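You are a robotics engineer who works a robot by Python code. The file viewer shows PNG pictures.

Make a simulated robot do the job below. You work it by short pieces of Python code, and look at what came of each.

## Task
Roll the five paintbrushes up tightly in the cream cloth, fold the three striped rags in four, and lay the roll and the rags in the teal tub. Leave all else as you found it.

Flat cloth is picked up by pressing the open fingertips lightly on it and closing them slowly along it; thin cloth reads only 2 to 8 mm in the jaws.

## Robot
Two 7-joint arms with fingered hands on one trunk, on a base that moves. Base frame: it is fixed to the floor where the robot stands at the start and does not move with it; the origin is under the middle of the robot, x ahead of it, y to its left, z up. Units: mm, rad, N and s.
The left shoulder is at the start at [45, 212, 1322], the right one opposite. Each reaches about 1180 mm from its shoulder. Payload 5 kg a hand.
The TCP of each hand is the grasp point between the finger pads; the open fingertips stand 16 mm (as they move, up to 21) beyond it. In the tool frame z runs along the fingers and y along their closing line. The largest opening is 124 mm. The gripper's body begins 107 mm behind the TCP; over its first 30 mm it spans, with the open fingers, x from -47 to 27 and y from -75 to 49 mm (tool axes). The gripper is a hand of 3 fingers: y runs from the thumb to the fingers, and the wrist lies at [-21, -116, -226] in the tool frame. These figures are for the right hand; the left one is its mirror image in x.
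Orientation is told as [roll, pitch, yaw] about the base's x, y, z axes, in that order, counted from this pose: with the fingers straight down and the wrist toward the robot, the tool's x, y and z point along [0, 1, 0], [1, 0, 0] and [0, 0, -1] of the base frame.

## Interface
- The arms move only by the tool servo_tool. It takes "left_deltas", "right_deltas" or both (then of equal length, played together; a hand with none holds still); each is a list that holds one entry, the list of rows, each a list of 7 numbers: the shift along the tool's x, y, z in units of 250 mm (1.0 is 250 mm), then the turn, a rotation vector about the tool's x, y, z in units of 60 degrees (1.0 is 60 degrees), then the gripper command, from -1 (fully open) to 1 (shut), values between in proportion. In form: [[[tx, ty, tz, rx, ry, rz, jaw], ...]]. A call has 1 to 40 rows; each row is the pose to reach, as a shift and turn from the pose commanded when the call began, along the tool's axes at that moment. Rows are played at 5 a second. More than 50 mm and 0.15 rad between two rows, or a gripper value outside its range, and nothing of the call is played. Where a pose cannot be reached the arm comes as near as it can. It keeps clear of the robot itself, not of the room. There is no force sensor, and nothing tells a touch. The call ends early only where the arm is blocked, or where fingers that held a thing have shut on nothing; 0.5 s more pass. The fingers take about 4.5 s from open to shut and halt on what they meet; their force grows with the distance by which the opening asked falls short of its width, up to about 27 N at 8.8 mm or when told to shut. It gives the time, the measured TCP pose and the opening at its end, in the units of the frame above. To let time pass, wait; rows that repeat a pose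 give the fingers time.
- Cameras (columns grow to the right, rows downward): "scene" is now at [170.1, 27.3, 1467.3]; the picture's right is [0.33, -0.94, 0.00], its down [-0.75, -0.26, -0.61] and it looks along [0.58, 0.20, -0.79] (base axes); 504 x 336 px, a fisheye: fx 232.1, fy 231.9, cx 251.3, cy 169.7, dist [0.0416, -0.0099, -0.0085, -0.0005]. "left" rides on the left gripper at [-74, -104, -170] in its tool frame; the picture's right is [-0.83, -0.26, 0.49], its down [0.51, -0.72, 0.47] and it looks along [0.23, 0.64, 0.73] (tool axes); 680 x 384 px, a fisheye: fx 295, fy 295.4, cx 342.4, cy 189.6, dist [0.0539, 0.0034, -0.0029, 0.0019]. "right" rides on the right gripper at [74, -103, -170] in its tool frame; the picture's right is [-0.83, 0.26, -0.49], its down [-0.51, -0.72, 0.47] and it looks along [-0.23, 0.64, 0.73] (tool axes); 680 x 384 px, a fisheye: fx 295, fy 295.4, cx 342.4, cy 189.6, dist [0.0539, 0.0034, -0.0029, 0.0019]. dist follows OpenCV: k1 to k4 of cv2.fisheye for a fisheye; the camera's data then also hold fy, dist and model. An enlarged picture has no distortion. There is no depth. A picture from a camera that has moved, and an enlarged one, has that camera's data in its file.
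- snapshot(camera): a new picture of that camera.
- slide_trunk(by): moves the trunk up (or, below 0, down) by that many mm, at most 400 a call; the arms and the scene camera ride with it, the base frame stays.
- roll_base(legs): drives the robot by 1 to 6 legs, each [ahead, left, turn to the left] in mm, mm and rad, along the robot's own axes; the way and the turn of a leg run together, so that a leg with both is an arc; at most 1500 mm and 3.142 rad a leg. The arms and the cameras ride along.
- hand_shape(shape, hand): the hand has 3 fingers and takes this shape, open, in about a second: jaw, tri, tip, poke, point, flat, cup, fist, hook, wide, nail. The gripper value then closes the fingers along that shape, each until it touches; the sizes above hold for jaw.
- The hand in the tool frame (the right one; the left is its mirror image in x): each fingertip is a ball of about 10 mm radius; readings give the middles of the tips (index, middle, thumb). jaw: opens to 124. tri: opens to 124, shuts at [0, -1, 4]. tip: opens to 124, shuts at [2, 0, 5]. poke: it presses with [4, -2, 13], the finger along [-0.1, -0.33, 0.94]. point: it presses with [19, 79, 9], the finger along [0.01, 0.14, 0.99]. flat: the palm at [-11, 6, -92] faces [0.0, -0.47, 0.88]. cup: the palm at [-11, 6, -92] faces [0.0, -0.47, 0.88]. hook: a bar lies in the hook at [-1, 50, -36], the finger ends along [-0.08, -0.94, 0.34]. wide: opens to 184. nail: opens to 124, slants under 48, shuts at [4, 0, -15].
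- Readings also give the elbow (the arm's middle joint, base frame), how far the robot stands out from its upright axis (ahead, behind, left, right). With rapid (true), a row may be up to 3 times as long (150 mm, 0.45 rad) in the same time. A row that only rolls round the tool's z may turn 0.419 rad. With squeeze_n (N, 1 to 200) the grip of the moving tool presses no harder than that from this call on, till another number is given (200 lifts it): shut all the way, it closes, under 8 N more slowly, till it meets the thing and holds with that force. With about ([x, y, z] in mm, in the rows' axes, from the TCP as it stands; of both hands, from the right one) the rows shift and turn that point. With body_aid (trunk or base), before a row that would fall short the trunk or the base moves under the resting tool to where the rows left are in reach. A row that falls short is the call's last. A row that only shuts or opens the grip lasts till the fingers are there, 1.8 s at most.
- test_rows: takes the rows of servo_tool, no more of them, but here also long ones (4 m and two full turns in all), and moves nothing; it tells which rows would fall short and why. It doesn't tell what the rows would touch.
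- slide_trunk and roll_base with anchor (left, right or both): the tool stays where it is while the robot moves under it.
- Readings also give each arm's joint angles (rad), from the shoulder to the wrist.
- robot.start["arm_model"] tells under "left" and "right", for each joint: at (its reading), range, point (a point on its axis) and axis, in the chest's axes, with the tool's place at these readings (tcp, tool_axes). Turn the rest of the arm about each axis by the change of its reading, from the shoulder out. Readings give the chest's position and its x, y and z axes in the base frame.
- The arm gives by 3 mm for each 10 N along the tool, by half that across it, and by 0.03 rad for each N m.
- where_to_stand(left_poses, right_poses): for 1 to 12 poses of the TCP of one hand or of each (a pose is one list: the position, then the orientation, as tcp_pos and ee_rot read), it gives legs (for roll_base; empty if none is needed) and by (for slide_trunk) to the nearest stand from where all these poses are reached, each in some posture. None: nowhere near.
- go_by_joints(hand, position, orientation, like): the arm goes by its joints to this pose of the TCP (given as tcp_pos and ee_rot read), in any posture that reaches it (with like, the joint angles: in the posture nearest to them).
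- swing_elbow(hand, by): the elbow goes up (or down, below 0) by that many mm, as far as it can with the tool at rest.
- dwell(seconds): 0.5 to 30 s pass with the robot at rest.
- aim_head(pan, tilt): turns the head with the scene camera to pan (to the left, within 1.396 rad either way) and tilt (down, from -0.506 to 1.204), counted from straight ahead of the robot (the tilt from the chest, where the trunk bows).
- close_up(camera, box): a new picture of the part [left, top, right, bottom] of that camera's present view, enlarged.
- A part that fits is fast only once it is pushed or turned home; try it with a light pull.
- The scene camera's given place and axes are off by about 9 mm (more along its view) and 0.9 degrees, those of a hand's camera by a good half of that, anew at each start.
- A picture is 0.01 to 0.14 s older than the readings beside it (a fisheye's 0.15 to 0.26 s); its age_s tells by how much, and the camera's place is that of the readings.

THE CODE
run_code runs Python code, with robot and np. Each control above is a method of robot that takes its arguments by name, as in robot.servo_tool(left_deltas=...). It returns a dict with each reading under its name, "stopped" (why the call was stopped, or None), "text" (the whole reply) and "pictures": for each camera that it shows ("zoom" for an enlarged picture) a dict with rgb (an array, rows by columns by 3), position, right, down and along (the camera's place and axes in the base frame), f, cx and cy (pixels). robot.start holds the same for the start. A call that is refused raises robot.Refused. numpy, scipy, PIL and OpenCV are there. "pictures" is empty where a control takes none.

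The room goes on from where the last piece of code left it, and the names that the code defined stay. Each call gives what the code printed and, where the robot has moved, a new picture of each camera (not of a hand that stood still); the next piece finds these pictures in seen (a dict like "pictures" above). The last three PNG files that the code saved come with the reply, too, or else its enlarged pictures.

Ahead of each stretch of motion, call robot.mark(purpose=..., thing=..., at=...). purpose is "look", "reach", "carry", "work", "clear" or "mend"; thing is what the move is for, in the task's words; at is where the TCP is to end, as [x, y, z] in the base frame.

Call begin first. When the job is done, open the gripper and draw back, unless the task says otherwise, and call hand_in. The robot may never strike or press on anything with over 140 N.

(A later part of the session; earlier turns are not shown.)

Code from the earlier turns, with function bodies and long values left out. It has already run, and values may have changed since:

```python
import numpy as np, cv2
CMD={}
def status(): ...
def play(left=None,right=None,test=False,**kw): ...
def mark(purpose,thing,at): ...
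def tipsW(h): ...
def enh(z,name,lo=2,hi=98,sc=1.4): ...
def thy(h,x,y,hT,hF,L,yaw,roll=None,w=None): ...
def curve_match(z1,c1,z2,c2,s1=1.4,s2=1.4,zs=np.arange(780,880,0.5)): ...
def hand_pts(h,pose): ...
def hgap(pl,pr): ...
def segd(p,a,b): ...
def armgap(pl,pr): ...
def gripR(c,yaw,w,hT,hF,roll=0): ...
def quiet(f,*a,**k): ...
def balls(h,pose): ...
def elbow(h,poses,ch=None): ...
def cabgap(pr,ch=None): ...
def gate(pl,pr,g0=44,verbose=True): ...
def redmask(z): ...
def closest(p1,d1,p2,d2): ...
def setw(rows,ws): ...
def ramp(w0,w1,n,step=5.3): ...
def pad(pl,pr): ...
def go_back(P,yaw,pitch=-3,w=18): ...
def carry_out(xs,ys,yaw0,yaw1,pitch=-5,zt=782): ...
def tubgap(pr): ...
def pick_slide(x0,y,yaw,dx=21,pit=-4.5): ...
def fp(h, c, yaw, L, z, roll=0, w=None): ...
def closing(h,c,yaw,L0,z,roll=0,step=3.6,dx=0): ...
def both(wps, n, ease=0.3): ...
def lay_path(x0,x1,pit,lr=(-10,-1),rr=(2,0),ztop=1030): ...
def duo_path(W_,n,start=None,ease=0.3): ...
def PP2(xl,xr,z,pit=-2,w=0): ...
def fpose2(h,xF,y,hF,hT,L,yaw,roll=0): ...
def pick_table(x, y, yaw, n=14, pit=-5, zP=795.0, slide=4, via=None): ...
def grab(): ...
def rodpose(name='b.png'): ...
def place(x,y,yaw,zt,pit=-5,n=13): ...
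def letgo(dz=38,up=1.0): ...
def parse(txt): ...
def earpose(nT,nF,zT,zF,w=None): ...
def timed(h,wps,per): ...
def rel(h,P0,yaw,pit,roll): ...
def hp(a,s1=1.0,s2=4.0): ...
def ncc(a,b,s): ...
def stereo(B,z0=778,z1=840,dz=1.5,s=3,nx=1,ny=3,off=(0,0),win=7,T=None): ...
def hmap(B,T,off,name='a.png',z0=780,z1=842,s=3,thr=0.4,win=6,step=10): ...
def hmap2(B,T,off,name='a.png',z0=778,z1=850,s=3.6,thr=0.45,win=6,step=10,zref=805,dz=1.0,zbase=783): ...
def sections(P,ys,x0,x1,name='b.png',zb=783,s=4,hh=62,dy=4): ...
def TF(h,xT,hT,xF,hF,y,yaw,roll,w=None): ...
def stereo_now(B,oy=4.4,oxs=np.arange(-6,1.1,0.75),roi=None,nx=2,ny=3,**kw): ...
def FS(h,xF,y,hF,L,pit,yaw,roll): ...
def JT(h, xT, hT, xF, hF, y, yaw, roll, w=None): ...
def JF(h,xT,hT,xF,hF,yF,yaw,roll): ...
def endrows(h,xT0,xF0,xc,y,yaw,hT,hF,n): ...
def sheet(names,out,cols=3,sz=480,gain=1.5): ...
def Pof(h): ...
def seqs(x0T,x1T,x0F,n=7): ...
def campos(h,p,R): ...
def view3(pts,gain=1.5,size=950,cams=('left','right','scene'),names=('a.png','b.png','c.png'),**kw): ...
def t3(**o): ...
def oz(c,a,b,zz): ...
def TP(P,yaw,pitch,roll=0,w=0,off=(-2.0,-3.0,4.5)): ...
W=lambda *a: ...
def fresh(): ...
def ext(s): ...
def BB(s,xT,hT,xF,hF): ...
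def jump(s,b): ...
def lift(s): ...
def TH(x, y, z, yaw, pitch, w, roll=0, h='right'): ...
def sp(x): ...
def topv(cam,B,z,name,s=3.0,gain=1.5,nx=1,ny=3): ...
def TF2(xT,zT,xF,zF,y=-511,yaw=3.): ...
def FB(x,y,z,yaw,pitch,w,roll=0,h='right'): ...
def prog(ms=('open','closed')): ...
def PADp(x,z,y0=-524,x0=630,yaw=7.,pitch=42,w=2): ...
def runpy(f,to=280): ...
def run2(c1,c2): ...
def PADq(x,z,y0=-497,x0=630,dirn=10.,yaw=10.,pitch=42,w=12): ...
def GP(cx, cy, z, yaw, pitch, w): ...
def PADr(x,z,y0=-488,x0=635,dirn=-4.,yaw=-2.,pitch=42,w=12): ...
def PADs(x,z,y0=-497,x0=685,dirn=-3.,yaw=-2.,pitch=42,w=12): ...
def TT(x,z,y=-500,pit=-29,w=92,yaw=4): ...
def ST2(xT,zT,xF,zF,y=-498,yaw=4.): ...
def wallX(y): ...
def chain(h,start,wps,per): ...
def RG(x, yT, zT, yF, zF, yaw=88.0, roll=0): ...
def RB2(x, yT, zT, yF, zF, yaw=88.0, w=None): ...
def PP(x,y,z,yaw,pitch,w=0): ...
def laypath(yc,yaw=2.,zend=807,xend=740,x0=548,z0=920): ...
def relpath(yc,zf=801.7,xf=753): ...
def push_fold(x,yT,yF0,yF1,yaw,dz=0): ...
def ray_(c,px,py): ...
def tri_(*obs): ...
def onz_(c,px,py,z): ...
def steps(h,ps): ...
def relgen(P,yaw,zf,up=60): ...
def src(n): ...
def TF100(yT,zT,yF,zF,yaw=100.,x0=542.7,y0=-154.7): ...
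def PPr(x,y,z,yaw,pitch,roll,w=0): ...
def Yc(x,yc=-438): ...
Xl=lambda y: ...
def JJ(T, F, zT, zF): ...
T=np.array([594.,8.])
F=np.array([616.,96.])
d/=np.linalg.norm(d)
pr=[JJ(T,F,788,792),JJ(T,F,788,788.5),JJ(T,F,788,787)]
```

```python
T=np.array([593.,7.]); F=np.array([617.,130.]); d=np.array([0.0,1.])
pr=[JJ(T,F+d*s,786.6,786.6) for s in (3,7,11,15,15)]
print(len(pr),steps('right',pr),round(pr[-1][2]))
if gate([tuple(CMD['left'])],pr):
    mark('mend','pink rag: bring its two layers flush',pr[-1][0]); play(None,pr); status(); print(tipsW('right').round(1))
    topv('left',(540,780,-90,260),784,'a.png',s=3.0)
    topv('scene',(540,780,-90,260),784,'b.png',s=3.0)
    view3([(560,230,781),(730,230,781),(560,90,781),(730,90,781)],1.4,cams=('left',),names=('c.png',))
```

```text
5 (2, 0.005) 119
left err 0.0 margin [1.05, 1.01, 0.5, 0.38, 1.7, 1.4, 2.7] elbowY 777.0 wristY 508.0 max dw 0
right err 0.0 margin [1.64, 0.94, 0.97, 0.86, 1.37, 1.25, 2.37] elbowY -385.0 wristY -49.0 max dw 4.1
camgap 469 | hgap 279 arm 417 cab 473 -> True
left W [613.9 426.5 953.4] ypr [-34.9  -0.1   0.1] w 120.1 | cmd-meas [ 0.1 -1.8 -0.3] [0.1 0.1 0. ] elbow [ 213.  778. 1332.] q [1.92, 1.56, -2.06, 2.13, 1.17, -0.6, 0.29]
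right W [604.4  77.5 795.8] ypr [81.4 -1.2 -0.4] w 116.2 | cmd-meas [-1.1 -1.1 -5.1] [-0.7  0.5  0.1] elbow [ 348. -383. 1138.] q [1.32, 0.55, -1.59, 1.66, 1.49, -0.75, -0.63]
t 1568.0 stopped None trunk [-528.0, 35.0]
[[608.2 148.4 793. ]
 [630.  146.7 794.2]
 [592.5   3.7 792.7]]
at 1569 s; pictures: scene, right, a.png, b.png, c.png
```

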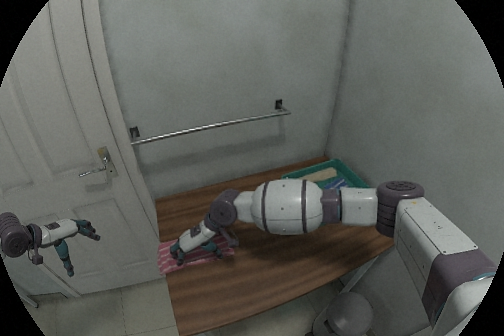

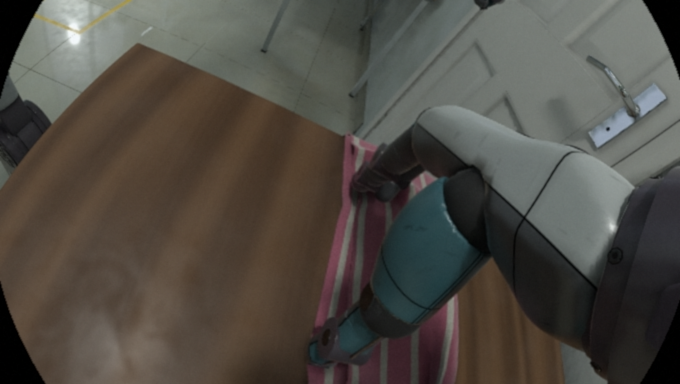

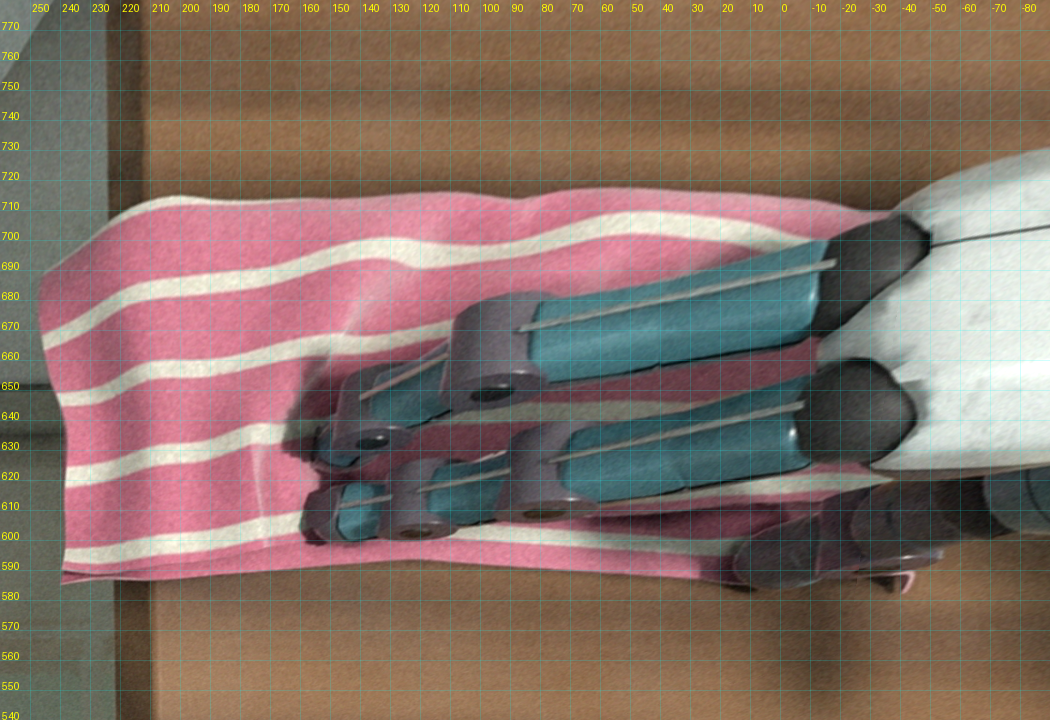

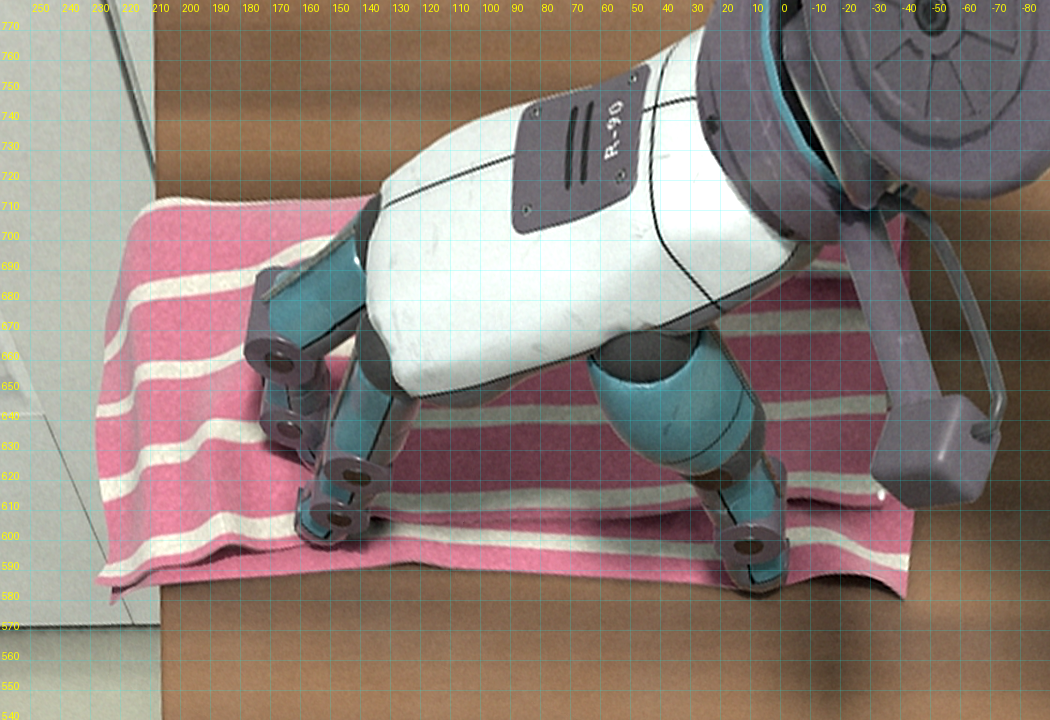

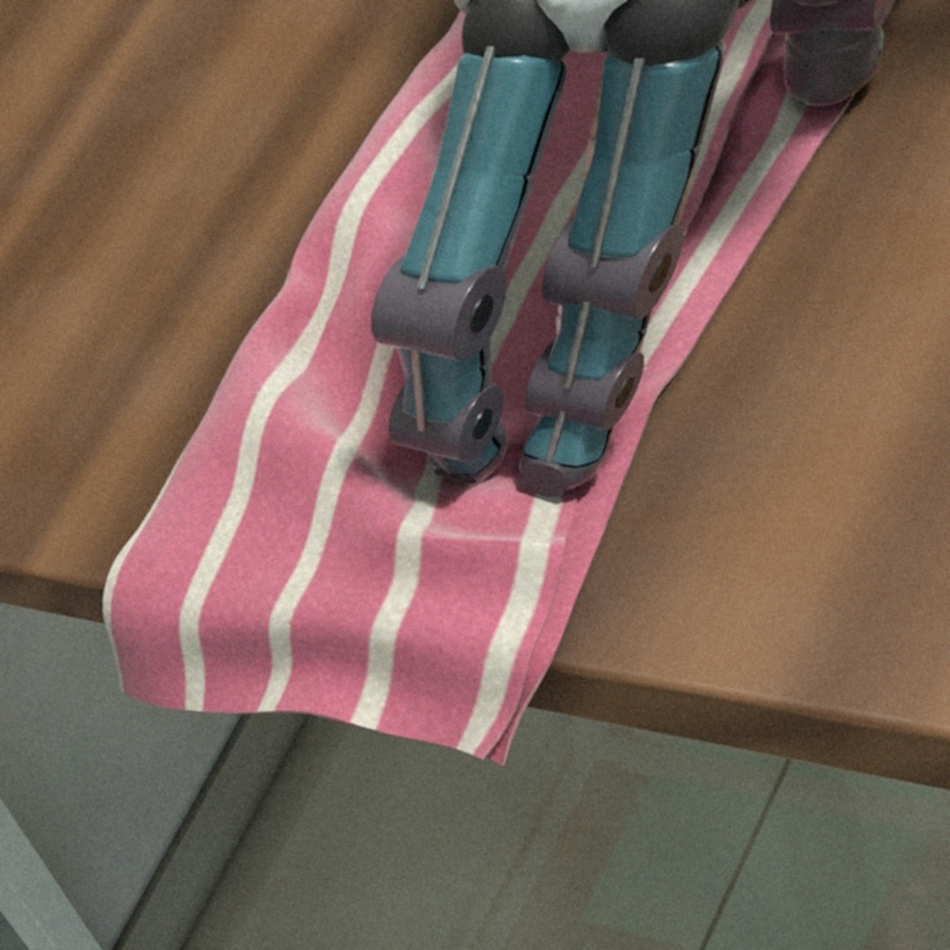

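```python
import linecache,re
keys=sorted([int(k[4:]) for k in linecache.cache if re.fullmatch(r'code\d+',k)])
print(keys[0],keys[-1],len(keys))
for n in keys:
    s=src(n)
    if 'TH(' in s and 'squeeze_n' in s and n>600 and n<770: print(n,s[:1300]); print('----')
view3([(570,260,770),(730,260,770),(570,180,781),(730,180,781)],1.4)
```

```text
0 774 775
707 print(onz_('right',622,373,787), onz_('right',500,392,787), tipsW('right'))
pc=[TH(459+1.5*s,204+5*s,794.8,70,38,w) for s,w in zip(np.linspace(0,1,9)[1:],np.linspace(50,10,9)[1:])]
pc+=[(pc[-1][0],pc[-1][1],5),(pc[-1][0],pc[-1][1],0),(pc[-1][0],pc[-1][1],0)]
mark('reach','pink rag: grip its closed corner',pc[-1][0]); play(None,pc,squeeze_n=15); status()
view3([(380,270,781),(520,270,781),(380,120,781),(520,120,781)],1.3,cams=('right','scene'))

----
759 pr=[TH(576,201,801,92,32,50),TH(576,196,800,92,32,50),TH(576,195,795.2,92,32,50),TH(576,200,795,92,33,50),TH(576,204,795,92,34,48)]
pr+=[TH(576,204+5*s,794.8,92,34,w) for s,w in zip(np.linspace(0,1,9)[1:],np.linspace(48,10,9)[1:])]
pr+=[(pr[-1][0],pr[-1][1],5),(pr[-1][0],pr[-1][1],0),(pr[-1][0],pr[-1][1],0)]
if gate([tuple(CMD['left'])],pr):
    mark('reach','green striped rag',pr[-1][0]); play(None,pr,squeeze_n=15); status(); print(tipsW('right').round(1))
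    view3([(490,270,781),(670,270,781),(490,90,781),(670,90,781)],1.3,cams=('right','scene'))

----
at 1569 s; pictures: a.png, b.png, c.png
```

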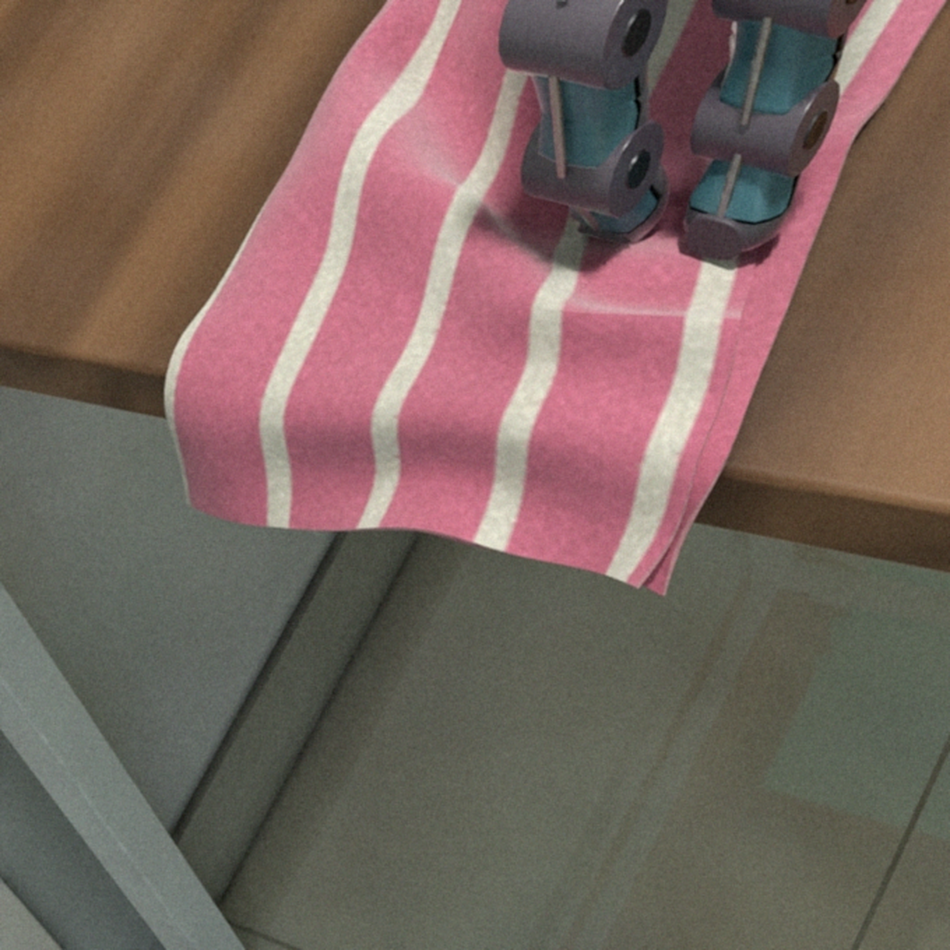

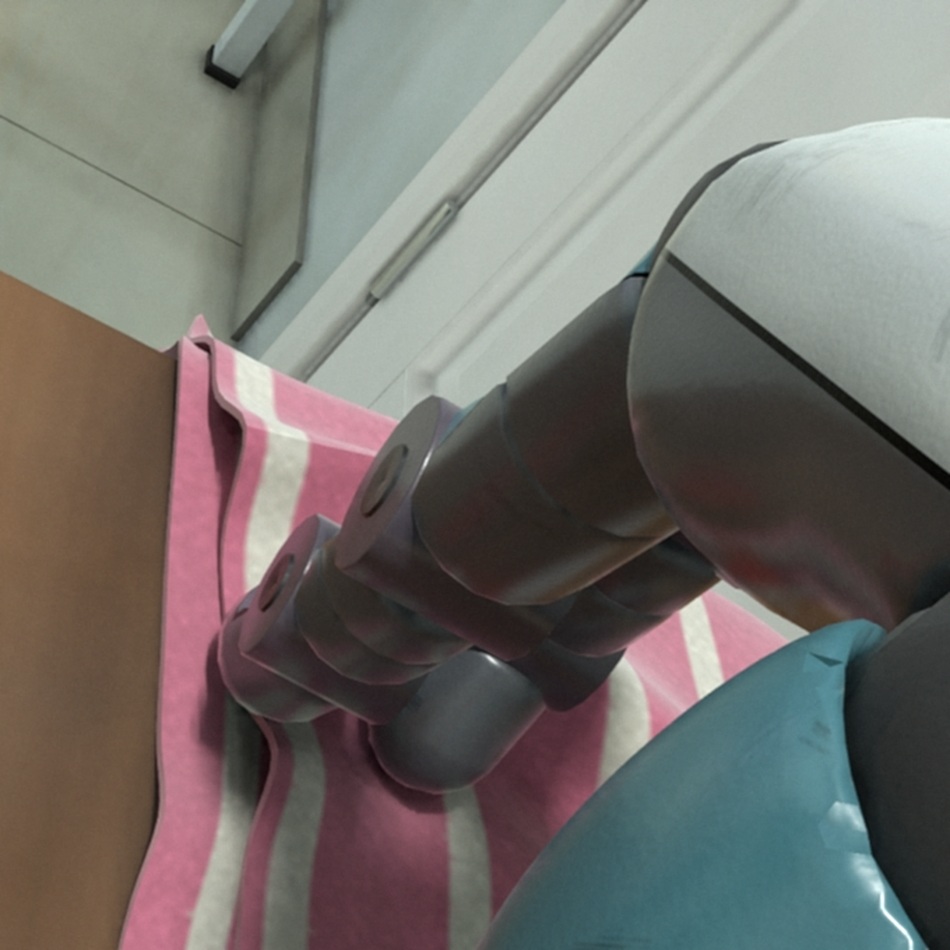

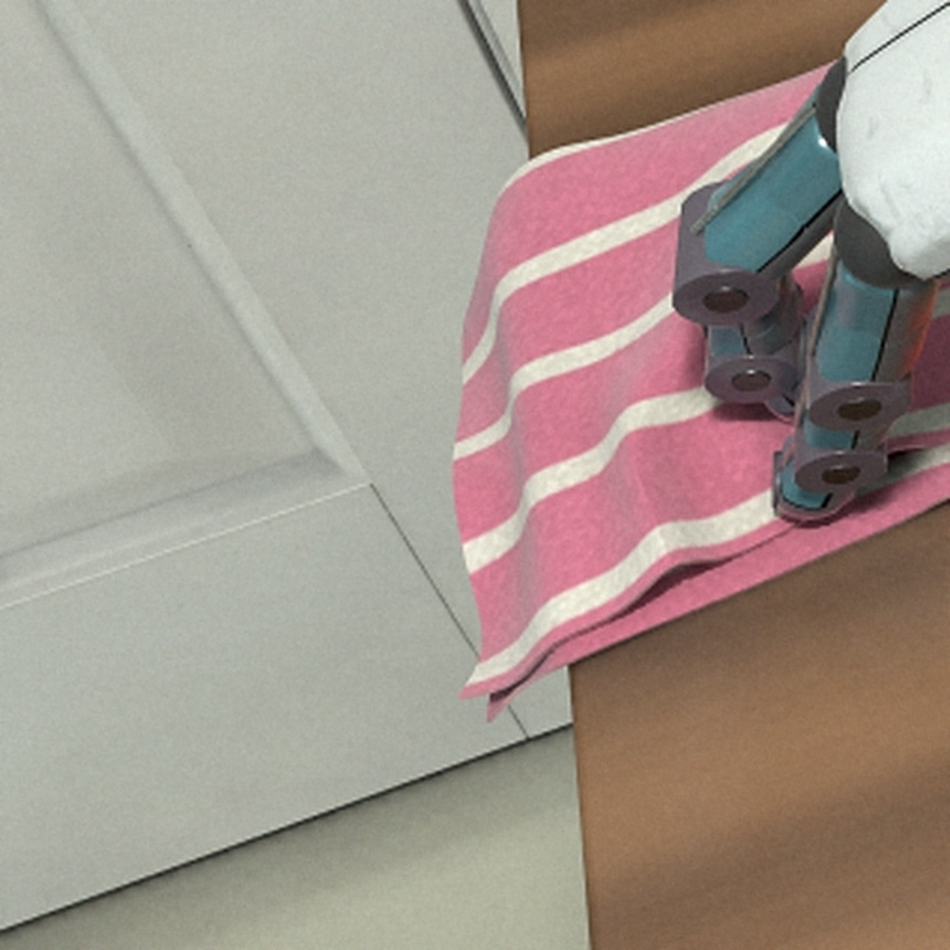

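```python
print(tri_(('left',665,594),('scene',490,720)))
print(tri_(('left',643,586),('scene',463,698)))
print(tri_(('left',621,577),('scene',472,678)))
print(tri_(('left',490,546),('scene',464,558)))
print(tri_(('left',370,527),('scene',454,451)))
print(tri_(('left',278,526),('scene',463,376)))
print(onz_('scene',570,666,781),onz_('scene',530,160,781),onz_('left',726,467,781),onz_('left',170,365,781))
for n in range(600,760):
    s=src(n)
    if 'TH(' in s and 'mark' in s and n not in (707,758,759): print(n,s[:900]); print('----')
```

```text
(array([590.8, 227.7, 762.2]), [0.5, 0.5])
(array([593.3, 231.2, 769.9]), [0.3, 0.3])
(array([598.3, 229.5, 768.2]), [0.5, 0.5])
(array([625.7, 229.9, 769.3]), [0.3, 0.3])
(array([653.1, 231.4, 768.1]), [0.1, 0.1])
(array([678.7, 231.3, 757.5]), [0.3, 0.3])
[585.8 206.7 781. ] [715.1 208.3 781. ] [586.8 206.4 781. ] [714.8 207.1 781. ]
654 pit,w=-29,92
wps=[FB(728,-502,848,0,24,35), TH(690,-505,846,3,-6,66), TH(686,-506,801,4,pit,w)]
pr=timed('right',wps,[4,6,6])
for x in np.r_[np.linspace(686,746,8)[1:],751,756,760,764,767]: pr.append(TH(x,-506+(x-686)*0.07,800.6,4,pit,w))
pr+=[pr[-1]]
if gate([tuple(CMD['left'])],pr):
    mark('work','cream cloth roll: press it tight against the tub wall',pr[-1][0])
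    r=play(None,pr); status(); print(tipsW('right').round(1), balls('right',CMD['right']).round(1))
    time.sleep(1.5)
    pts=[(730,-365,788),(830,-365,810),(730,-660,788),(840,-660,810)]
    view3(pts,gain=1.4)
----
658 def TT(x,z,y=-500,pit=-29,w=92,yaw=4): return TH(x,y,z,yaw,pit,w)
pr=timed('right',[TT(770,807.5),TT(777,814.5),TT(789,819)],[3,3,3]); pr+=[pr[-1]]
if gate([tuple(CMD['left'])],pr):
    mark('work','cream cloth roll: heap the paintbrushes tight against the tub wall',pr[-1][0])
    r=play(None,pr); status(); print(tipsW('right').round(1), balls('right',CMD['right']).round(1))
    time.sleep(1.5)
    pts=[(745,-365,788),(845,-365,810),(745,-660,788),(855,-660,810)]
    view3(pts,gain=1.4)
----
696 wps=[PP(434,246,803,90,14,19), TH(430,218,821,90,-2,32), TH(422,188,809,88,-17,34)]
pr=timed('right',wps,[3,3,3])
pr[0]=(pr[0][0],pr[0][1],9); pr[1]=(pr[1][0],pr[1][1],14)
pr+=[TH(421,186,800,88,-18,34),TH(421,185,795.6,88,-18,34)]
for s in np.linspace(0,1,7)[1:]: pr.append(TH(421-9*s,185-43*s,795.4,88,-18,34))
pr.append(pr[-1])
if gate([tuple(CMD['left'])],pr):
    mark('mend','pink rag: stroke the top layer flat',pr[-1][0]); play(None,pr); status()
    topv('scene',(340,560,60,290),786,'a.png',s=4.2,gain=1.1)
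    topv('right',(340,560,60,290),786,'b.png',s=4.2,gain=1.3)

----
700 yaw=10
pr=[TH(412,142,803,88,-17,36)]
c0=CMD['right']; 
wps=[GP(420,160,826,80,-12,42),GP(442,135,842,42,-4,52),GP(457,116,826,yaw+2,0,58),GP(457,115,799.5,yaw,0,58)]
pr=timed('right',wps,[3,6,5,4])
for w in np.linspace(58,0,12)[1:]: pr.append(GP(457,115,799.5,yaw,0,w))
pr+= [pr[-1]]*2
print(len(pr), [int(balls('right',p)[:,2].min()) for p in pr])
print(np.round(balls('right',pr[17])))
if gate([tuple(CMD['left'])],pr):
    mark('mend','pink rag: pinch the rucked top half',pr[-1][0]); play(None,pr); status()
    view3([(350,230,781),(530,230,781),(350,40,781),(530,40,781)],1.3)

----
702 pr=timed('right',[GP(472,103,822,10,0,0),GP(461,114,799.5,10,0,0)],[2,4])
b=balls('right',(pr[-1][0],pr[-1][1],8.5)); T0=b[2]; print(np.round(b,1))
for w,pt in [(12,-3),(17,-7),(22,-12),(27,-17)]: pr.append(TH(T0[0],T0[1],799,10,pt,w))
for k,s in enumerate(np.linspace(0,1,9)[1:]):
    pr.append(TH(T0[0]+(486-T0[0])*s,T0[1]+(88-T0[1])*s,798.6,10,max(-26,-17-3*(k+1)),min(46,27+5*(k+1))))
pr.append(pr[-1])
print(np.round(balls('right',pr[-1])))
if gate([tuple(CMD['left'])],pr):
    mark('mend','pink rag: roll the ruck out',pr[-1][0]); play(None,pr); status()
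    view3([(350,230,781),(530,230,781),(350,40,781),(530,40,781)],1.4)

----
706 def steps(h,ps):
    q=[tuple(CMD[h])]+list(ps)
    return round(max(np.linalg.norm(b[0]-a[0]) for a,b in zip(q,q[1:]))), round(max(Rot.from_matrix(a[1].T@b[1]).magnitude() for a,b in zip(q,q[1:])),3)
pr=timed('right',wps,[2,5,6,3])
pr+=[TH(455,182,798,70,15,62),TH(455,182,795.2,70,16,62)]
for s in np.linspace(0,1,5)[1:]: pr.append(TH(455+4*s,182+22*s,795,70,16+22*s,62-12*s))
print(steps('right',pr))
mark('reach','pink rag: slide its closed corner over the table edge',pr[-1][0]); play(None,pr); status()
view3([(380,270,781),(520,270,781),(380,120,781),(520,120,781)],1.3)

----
at 1569 s; pictures: none, as the robot has not moved
```

```python
p0,Rq,w0=CMD['right']
X=652
wps=[(p0+[0,0,19],Rq,w0),FB(640,215,825,88,12,92),FB(X,258,795,92,30,70),FB(X,254,760,92,36,62),FB(X,238,755,92,36,62)]
pr=timed('right',wps,[2,6,5,3,2]); print(len(pr),steps('right',pr))
print([tuple(np.round(balls('right',p)[2,1:]).astype(int).tolist()) for p in pr])
print([tuple(np.round(balls('right',p)[:2,1:].mean(0)).astype(int).tolist()) for p in pr])
scoop=[FB(X,235,758,92,36,57),FB(X,237,765,92,36,52),FB(X,239,771,92,36,47),FB(X,239,776,92,36,42),FB(X,238,781,92,36,37),FB(X,237,784,92,36,32),FB(X,235,785,92,36,27),FB(X,233,785,92,36,22),FB(X,231,784.5,92,36,17),FB(X,229,784,92,36,12),FB(X,228,783.5,92,36,7),FB(X,227,783,92,36,2)]
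print([tuple(np.round(balls('right',p)[2,1:]).astype(int).tolist()) for p in scoop])
ok=gate([tuple(CMD['left'])],pr+scoop)
```

```text
18 (19, 0.068)
[(6, 796), (7, 806), (16, 815), (29, 823), (46, 831), (65, 838), (85, 844), (105, 849), (124, 853), (141, 854), (157, 853), (170, 849), (180, 841), (186, 830), (189, 819), (188, 809), (181, 805), (172, 804)]
[(144, 796), (145, 806), (149, 813), (159, 819), (171, 823), (185, 825), (200, 826), (215, 825), (228, 823), (239, 819), (248, 813), (254, 805), (258, 795), (260, 782), (259, 769), (254, 760), (247, 756), (238, 755)]
[(173, 805), (179, 809), (185, 812), (189, 814), (192, 816), (195, 816), (197, 814), (199, 811), (201, 807), (203, 804), (206, 801), (209, 797)]
left err 0.0 margin [1.05, 1.01, 0.5, 0.38, 1.7, 1.4, 2.7] elbowY 777.0 wristY 508.0 max dw 0
right err 0.1 margin [1.43, 0.31, 0.73, 0.84, 1.37, 0.77, 2.38] elbowY -386.0 wristY -45.0 max dw 5.0
camgap 242 | hgap 76 arm 115 cab 477 -> True
at 1569 s; pictures: none, as the robot has not moved
```

```python
mark('reach','pink rag: take its flush end',pr[-1][0]); play(None,pr); status(); print(tipsW('right').round(1))
view3([(570,270,760),(730,270,760),(570,160,790),(730,160,790)],1.4)
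```

```text
left W [614.5 426.7 952.6] ypr [-34.9   0.    0. ] w 120.1 | cmd-meas [-0.5 -2.   0.5] [ 0.1 -0.1  0. ] elbow [ 213.  778. 1331.] q [1.92, 1.56, -2.06, 2.13, 1.17, -0.6, 0.29]
right W [650.1 209.1 783.2] ypr [92.  36.1 -0.1] w 61.8 | cmd-meas [-0.6 -1.1  0.8] [ 0.1  0.1 -0.1] elbow [ 453. -122. 1143.] q [1.4, -0.04, -1.67, 1.19, 1.2, -1.33, -0.49]
t 1572.7 stopped None trunk [-528.0, 35.0]
[[640.6 238.  755.1]
 [664.2 240.1 754.5]
 [651.2 173.1 804.3]]
at 1573 s; pictures: scene, right, a.png, b.png, c.png
```

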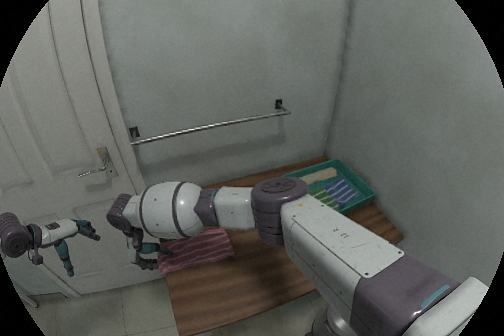

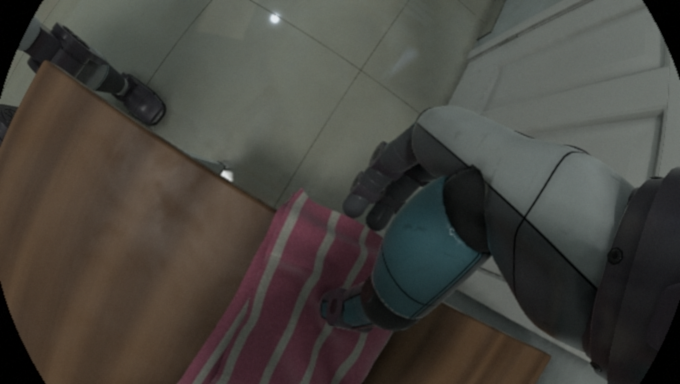

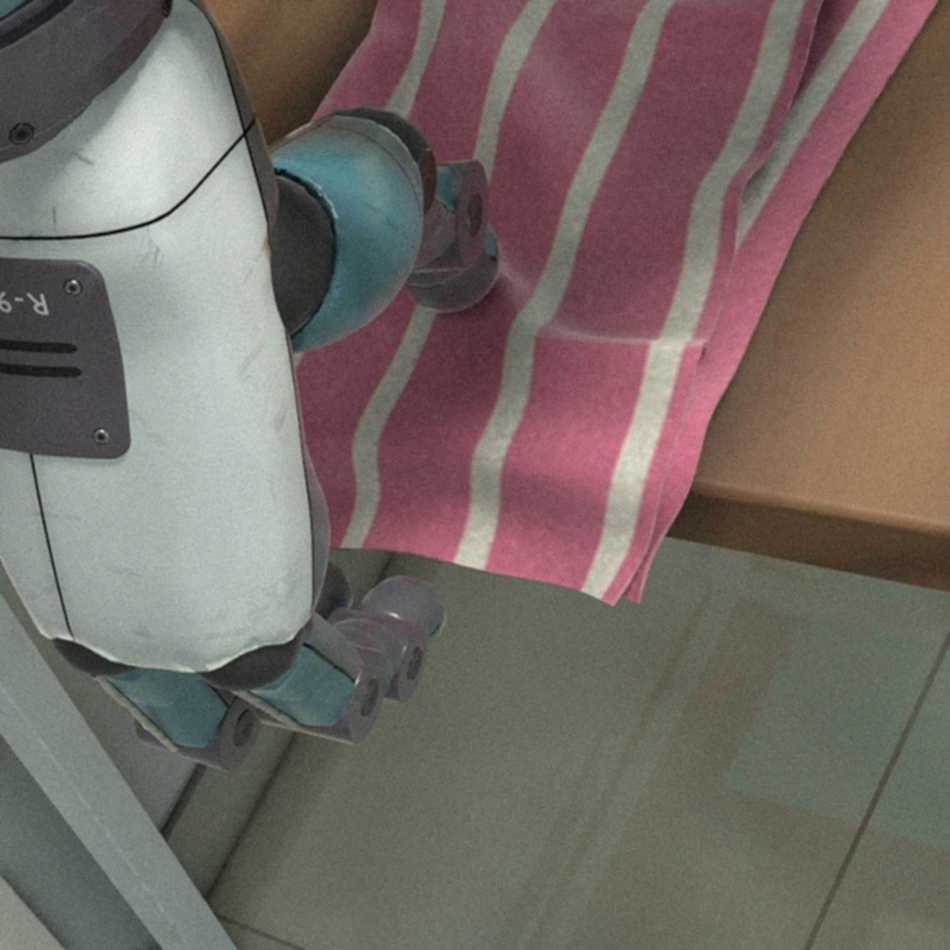

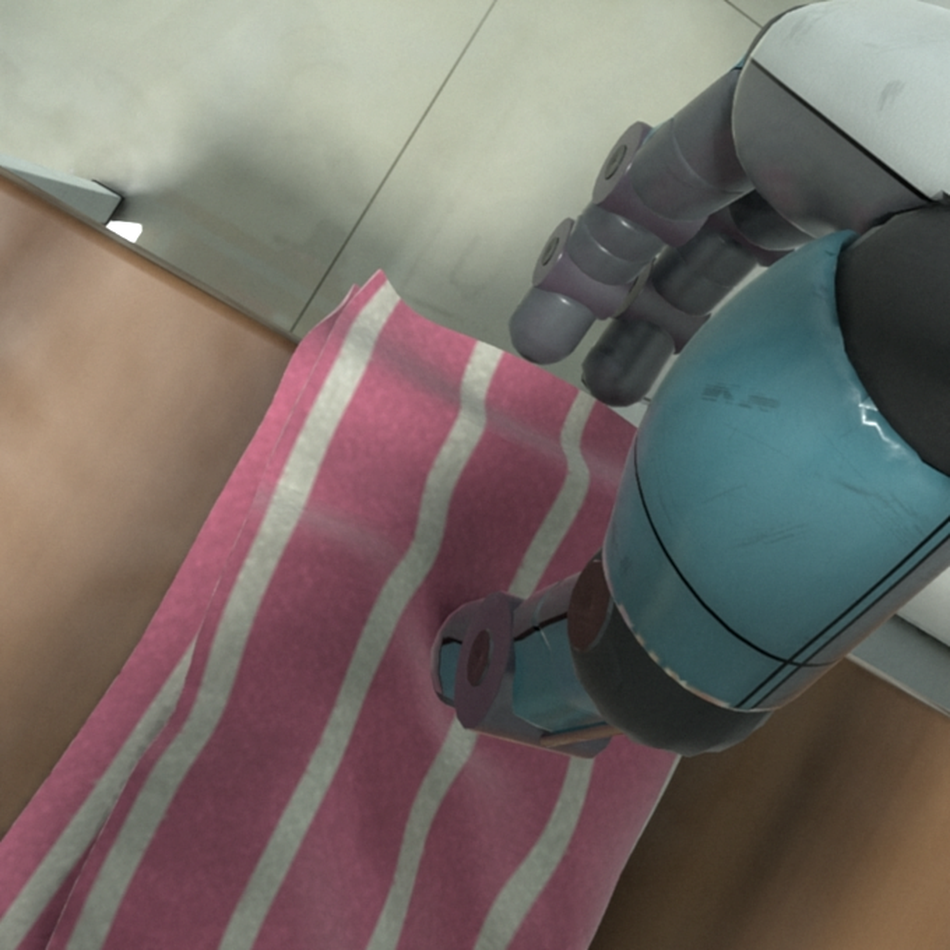

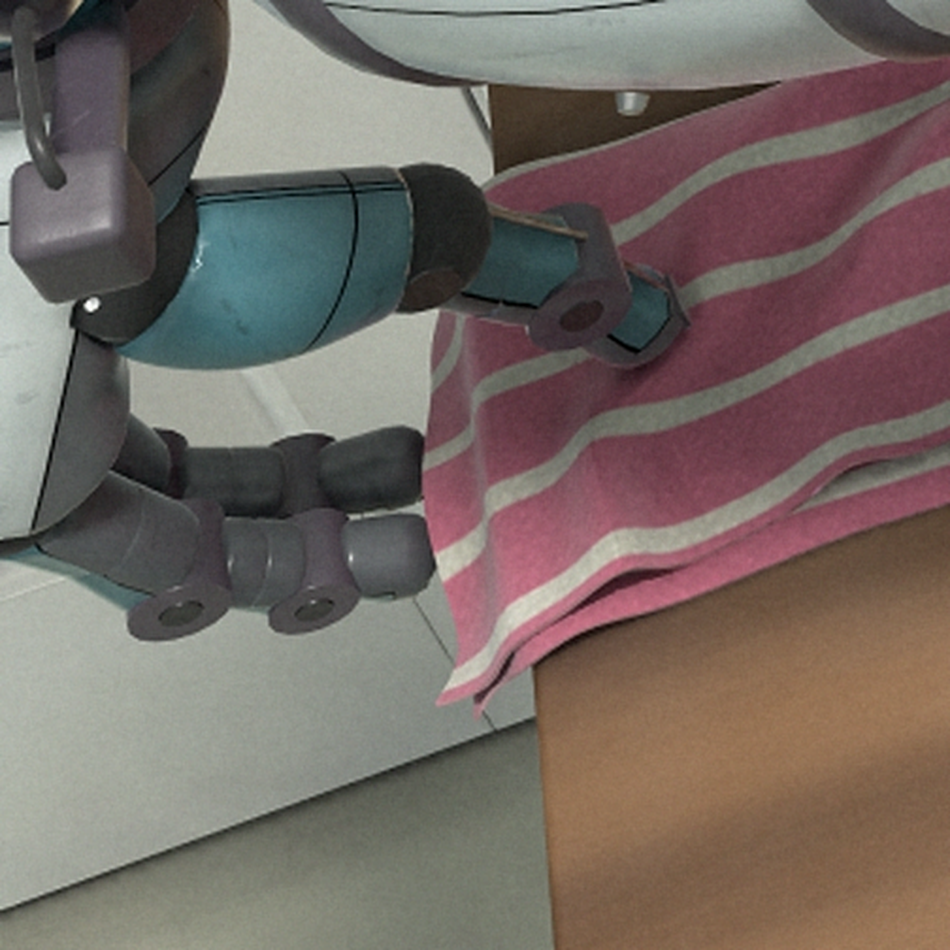

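```python
scoop=[FB(X,232,753,92,36,65),FB(X,226,754,92,36,64),FB(X,226,760,92,36,59),FB(X,227,767,92,36,54),FB(X,228,773,92,36,49),FB(X,229,777,92,36,44),FB(X,229,779,92,36,39),FB(X,229,780,92,36,34),FB(X,228,781,92,36,29),FB(X,227,782,92,36,24)]
print([tuple(np.round(balls('right',p)[2,1:]).astype(int).tolist()) for p in scoop])
mark('reach','pink rag: take its flush end',scoop[-1][0]); play(None,scoop); status(); print(tipsW('right').round(1))
view3([(570,270,760),(730,270,760),(570,160,790),(730,160,790)],1.4)
```

```text
[(163, 804), (158, 805), (162, 808), (167, 812), (172, 815), (177, 816), (181, 815), (185, 813), (188, 811), (191, 809)]
left W [614.6 426.9 952.7] ypr [-34.9   0.    0. ] w 120.1 | cmd-meas [-0.5 -2.2  0.4] [ 0.1 -0.1  0. ] elbow [ 213.  778. 1331.] q [1.92, 1.56, -2.06, 2.13, 1.17, -0.6, 0.29]
right W [649.9 212.9 799.4] ypr [92.  36.2 -0.1] w 26.7 | cmd-meas [-0.9 -1.  -0.1] [ 0.2  0.1 -0. ] elbow [ 453. -121. 1142.] q [1.39, -0.04, -1.62, 1.2, 1.18, -1.38, -0.48]
t 1575.3 stopped None trunk [-528.0, 35.0]
[[641.2 227.4 782.4]
 [665.3 228.7 781.6]
 [649.8 193.1 809.4]]
at 1575 s; pictures: scene, right, a.png, b.png, c.png
```

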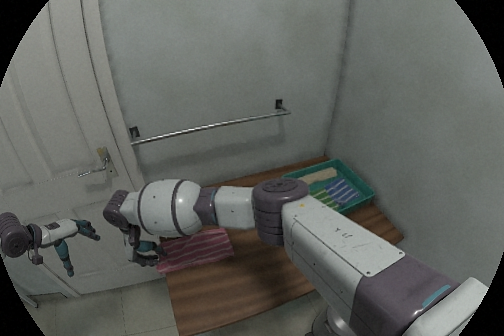

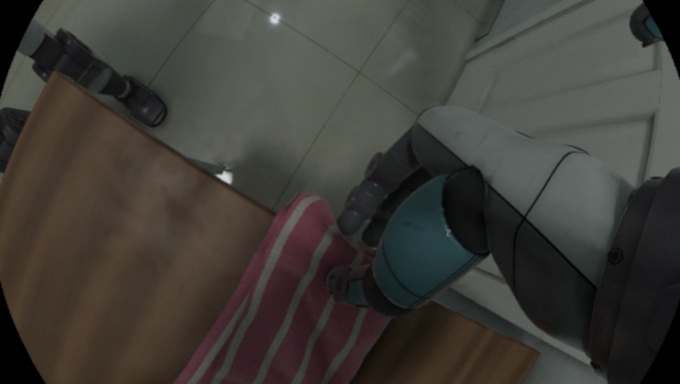

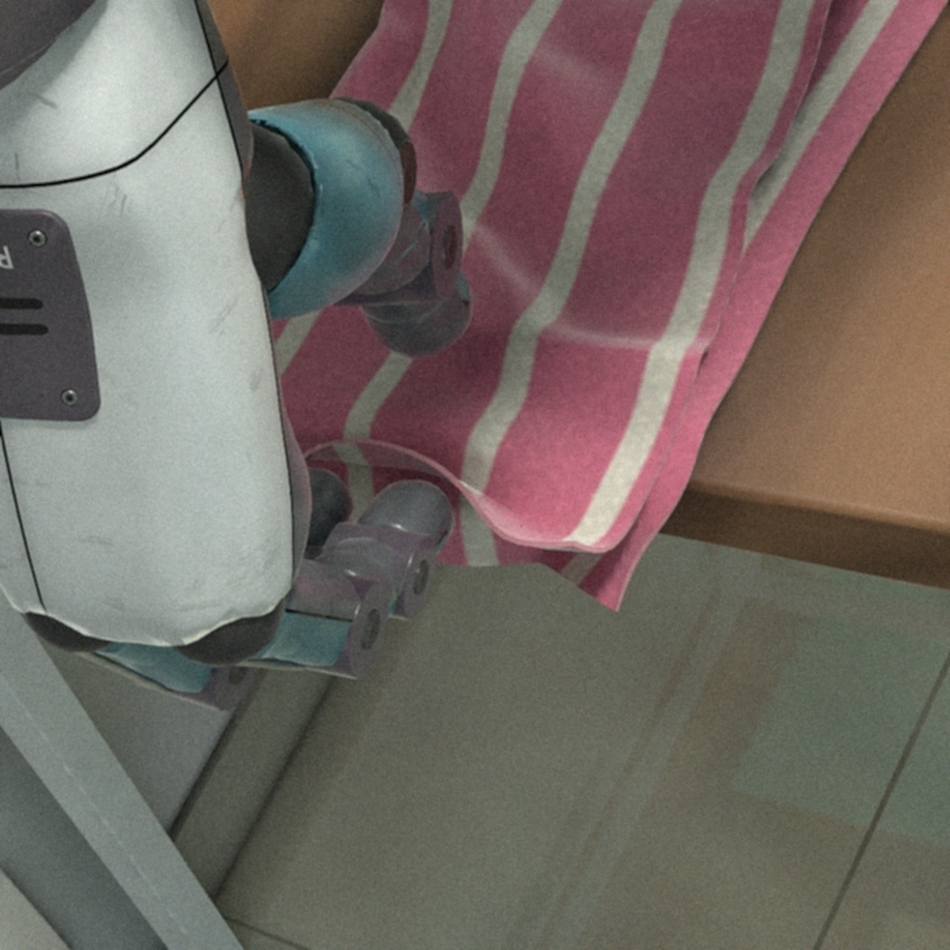

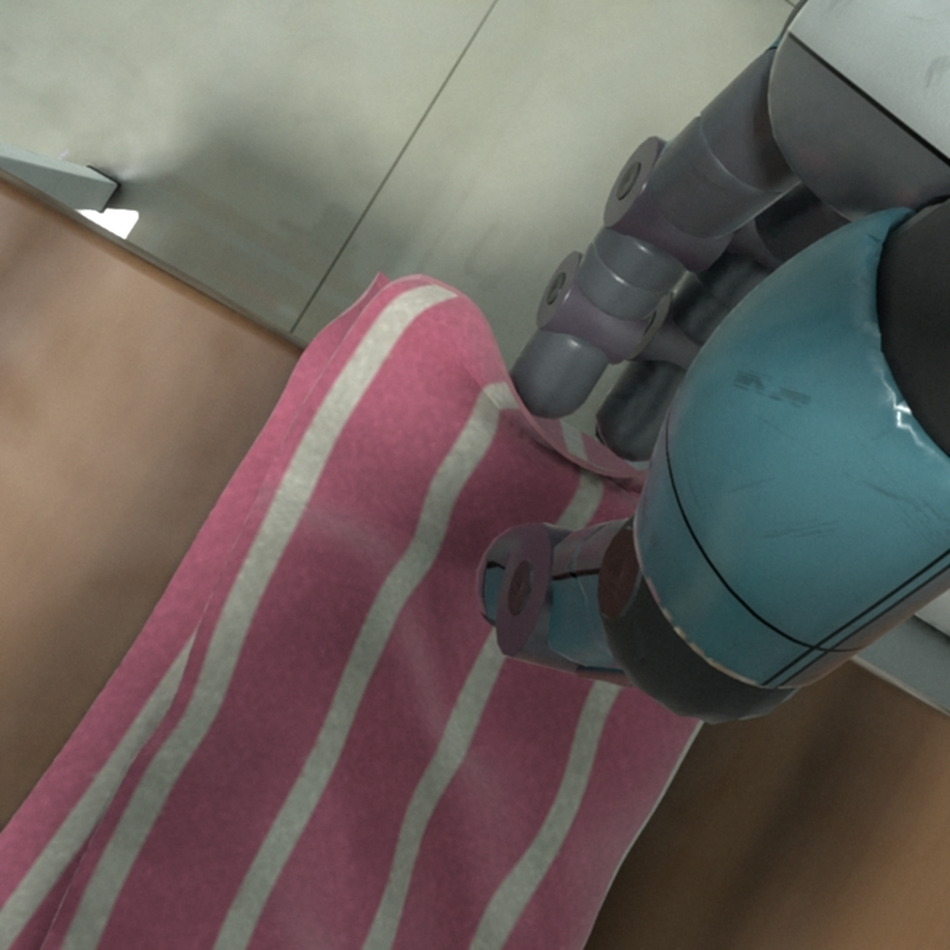

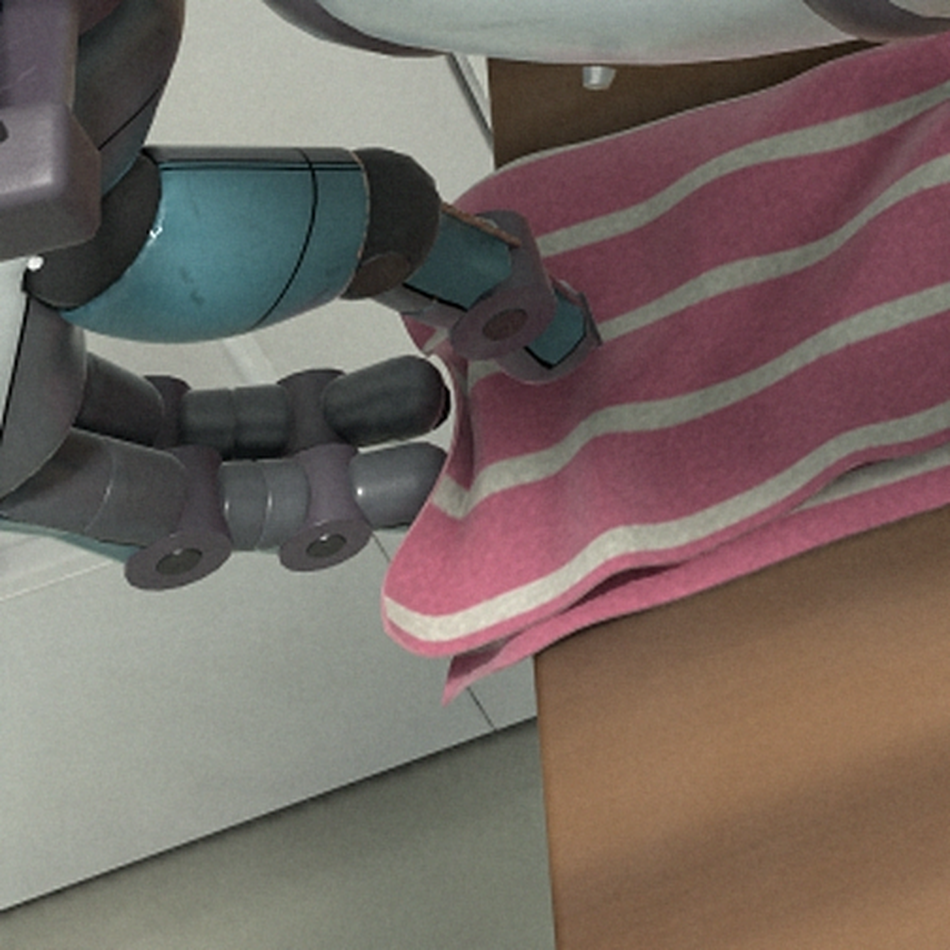

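```python
print(tri_(('left',620,610),('scene',445,703),('right',381,272)))
for z in (775,770,765,760,755,750): print(z,onz_('left',483,566,z).round(1),onz_('left',572,580,z).round(1))
view3([(590,245,745),(690,245,745),(590,195,795),(690,195,795)],1.9,cams=('left',))
```

```text
(array([595.6, 230.5, 761. ]), [0.9, 1.0, 1.5])
775 [621.3 234.6 775. ] [602.7 232.9 775. ]
770 [623.2 231.8 770. ] [604.3 230.1 770. ]
765 [625.1 229.1 765. ] [606.  227.3 765. ]
760 [627.  226.3 760. ] [607.6 224.5 760. ]
755 [629.  223.5 755. ] [609.3 221.7 755. ]
750 [630.9 220.8 750. ] [610.9 219.  750. ]
at 1575 s; pictures: a.png
```

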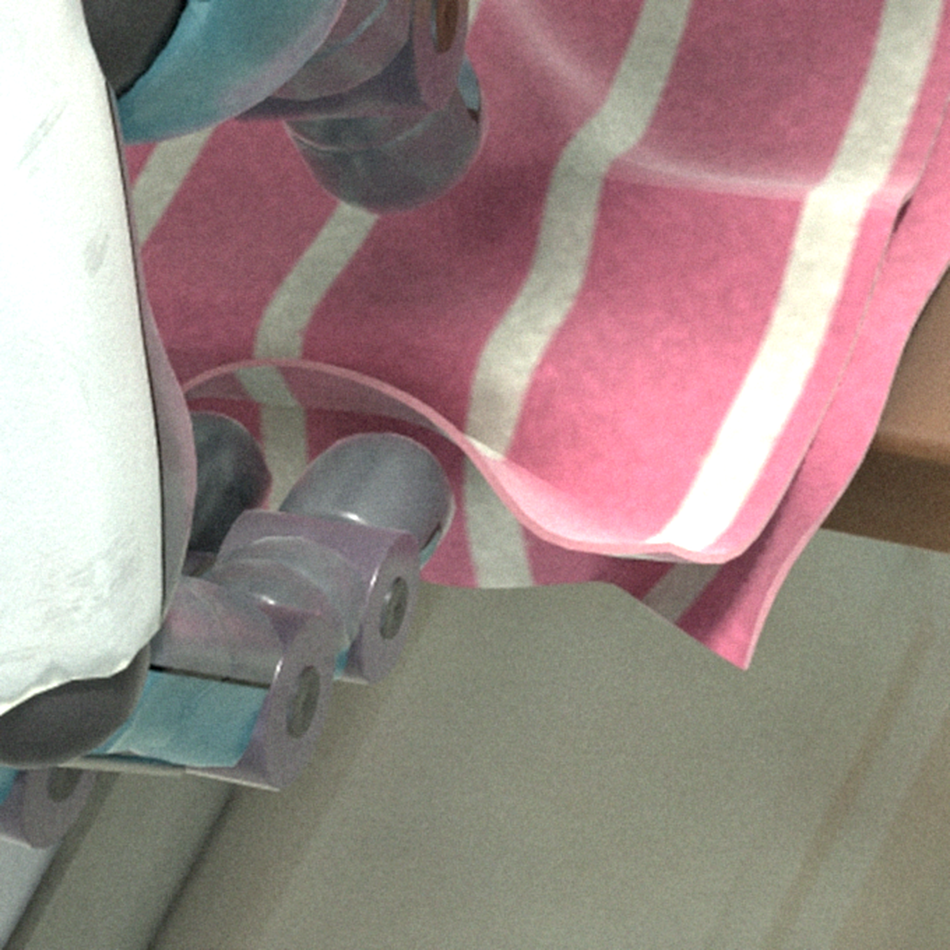

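```python
wps=[FB(X,244,777,92,36,42),FB(X,248,755,92,36,68),FB(X,238,737,92,36,88),FB(X,219,736,92,36,89)]
pr=timed('right',wps,[3,5,4,3]); print(len(pr),steps('right',pr))
print([tuple(np.round(balls('right',p)[2,1:]).astype(int).tolist()) for p in pr])
print([tuple(np.round(balls('right',p)[:2,1:].mean(0)).astype(int).tolist()) for p in pr])
if gate([tuple(CMD['left'])],pr):
    mark('mend','pink rag: get under both layers of its end',pr[-1][0]); play(None,pr); status(); print(tipsW('right').round(1))
    view3([(580,260,735),(700,260,735),(580,180,795),(700,180,795)],1.7)
```

```text
15 (7, 0.0)
[(193, 811), (194, 813), (194, 815), (193, 815), (190, 814), (186, 812), (182, 810), (177, 808), (171, 806), (165, 804), (158, 802), (151, 802), (144, 801), (138, 801), (131, 801)]
[(233, 781), (239, 779), (244, 777), (247, 774), (249, 770), (249, 765), (249, 760), (248, 755), (246, 750), (244, 745), (241, 740), (238, 737), (232, 736), (226, 736), (219, 736)]
left err 0.0 margin [1.04, 1.01, 0.5, 0.38, 1.71, 1.4, 2.7] elbowY 778.0 wristY 508.0 max dw 0
right err 0.0 margin [1.57, 0.34, 0.93, 1.14, 1.68, 0.63, 2.49] elbowY -149.0 wristY 217.0 max dw 6.0
camgap 242 | hgap 80 arm 117 cab 583 -> True
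left W [614.6 426.8 952.8] ypr [-34.9   0.    0. ] w 120.1 | cmd-meas [-0.6 -2.1  0.3] [ 0.1 -0.1  0. ] elbow [ 213.  778. 1331.] q [1.92, 1.56, -2.06, 2.13, 1.17, -0.6, 0.29]
right W [650.9 178.9 772.2] ypr [92.  36.1 -0.1] w 88.2 | cmd-meas [-1.  -1.   0.5] [ 0.1  0.1 -0. ] elbow [ 446. -146. 1132.] q [1.37, 0.01, -1.64, 1.22, 1.17, -1.34, -0.51]
t 1578.8 stopped None trunk [-528.0, 35.0]
[[641.1 218.9 736.7]
 [664.9 219.6 735.8]
 [653.3 132.8 800.5]]
at 1579 s; pictures: scene, right, a.png, b.png, c.png
```

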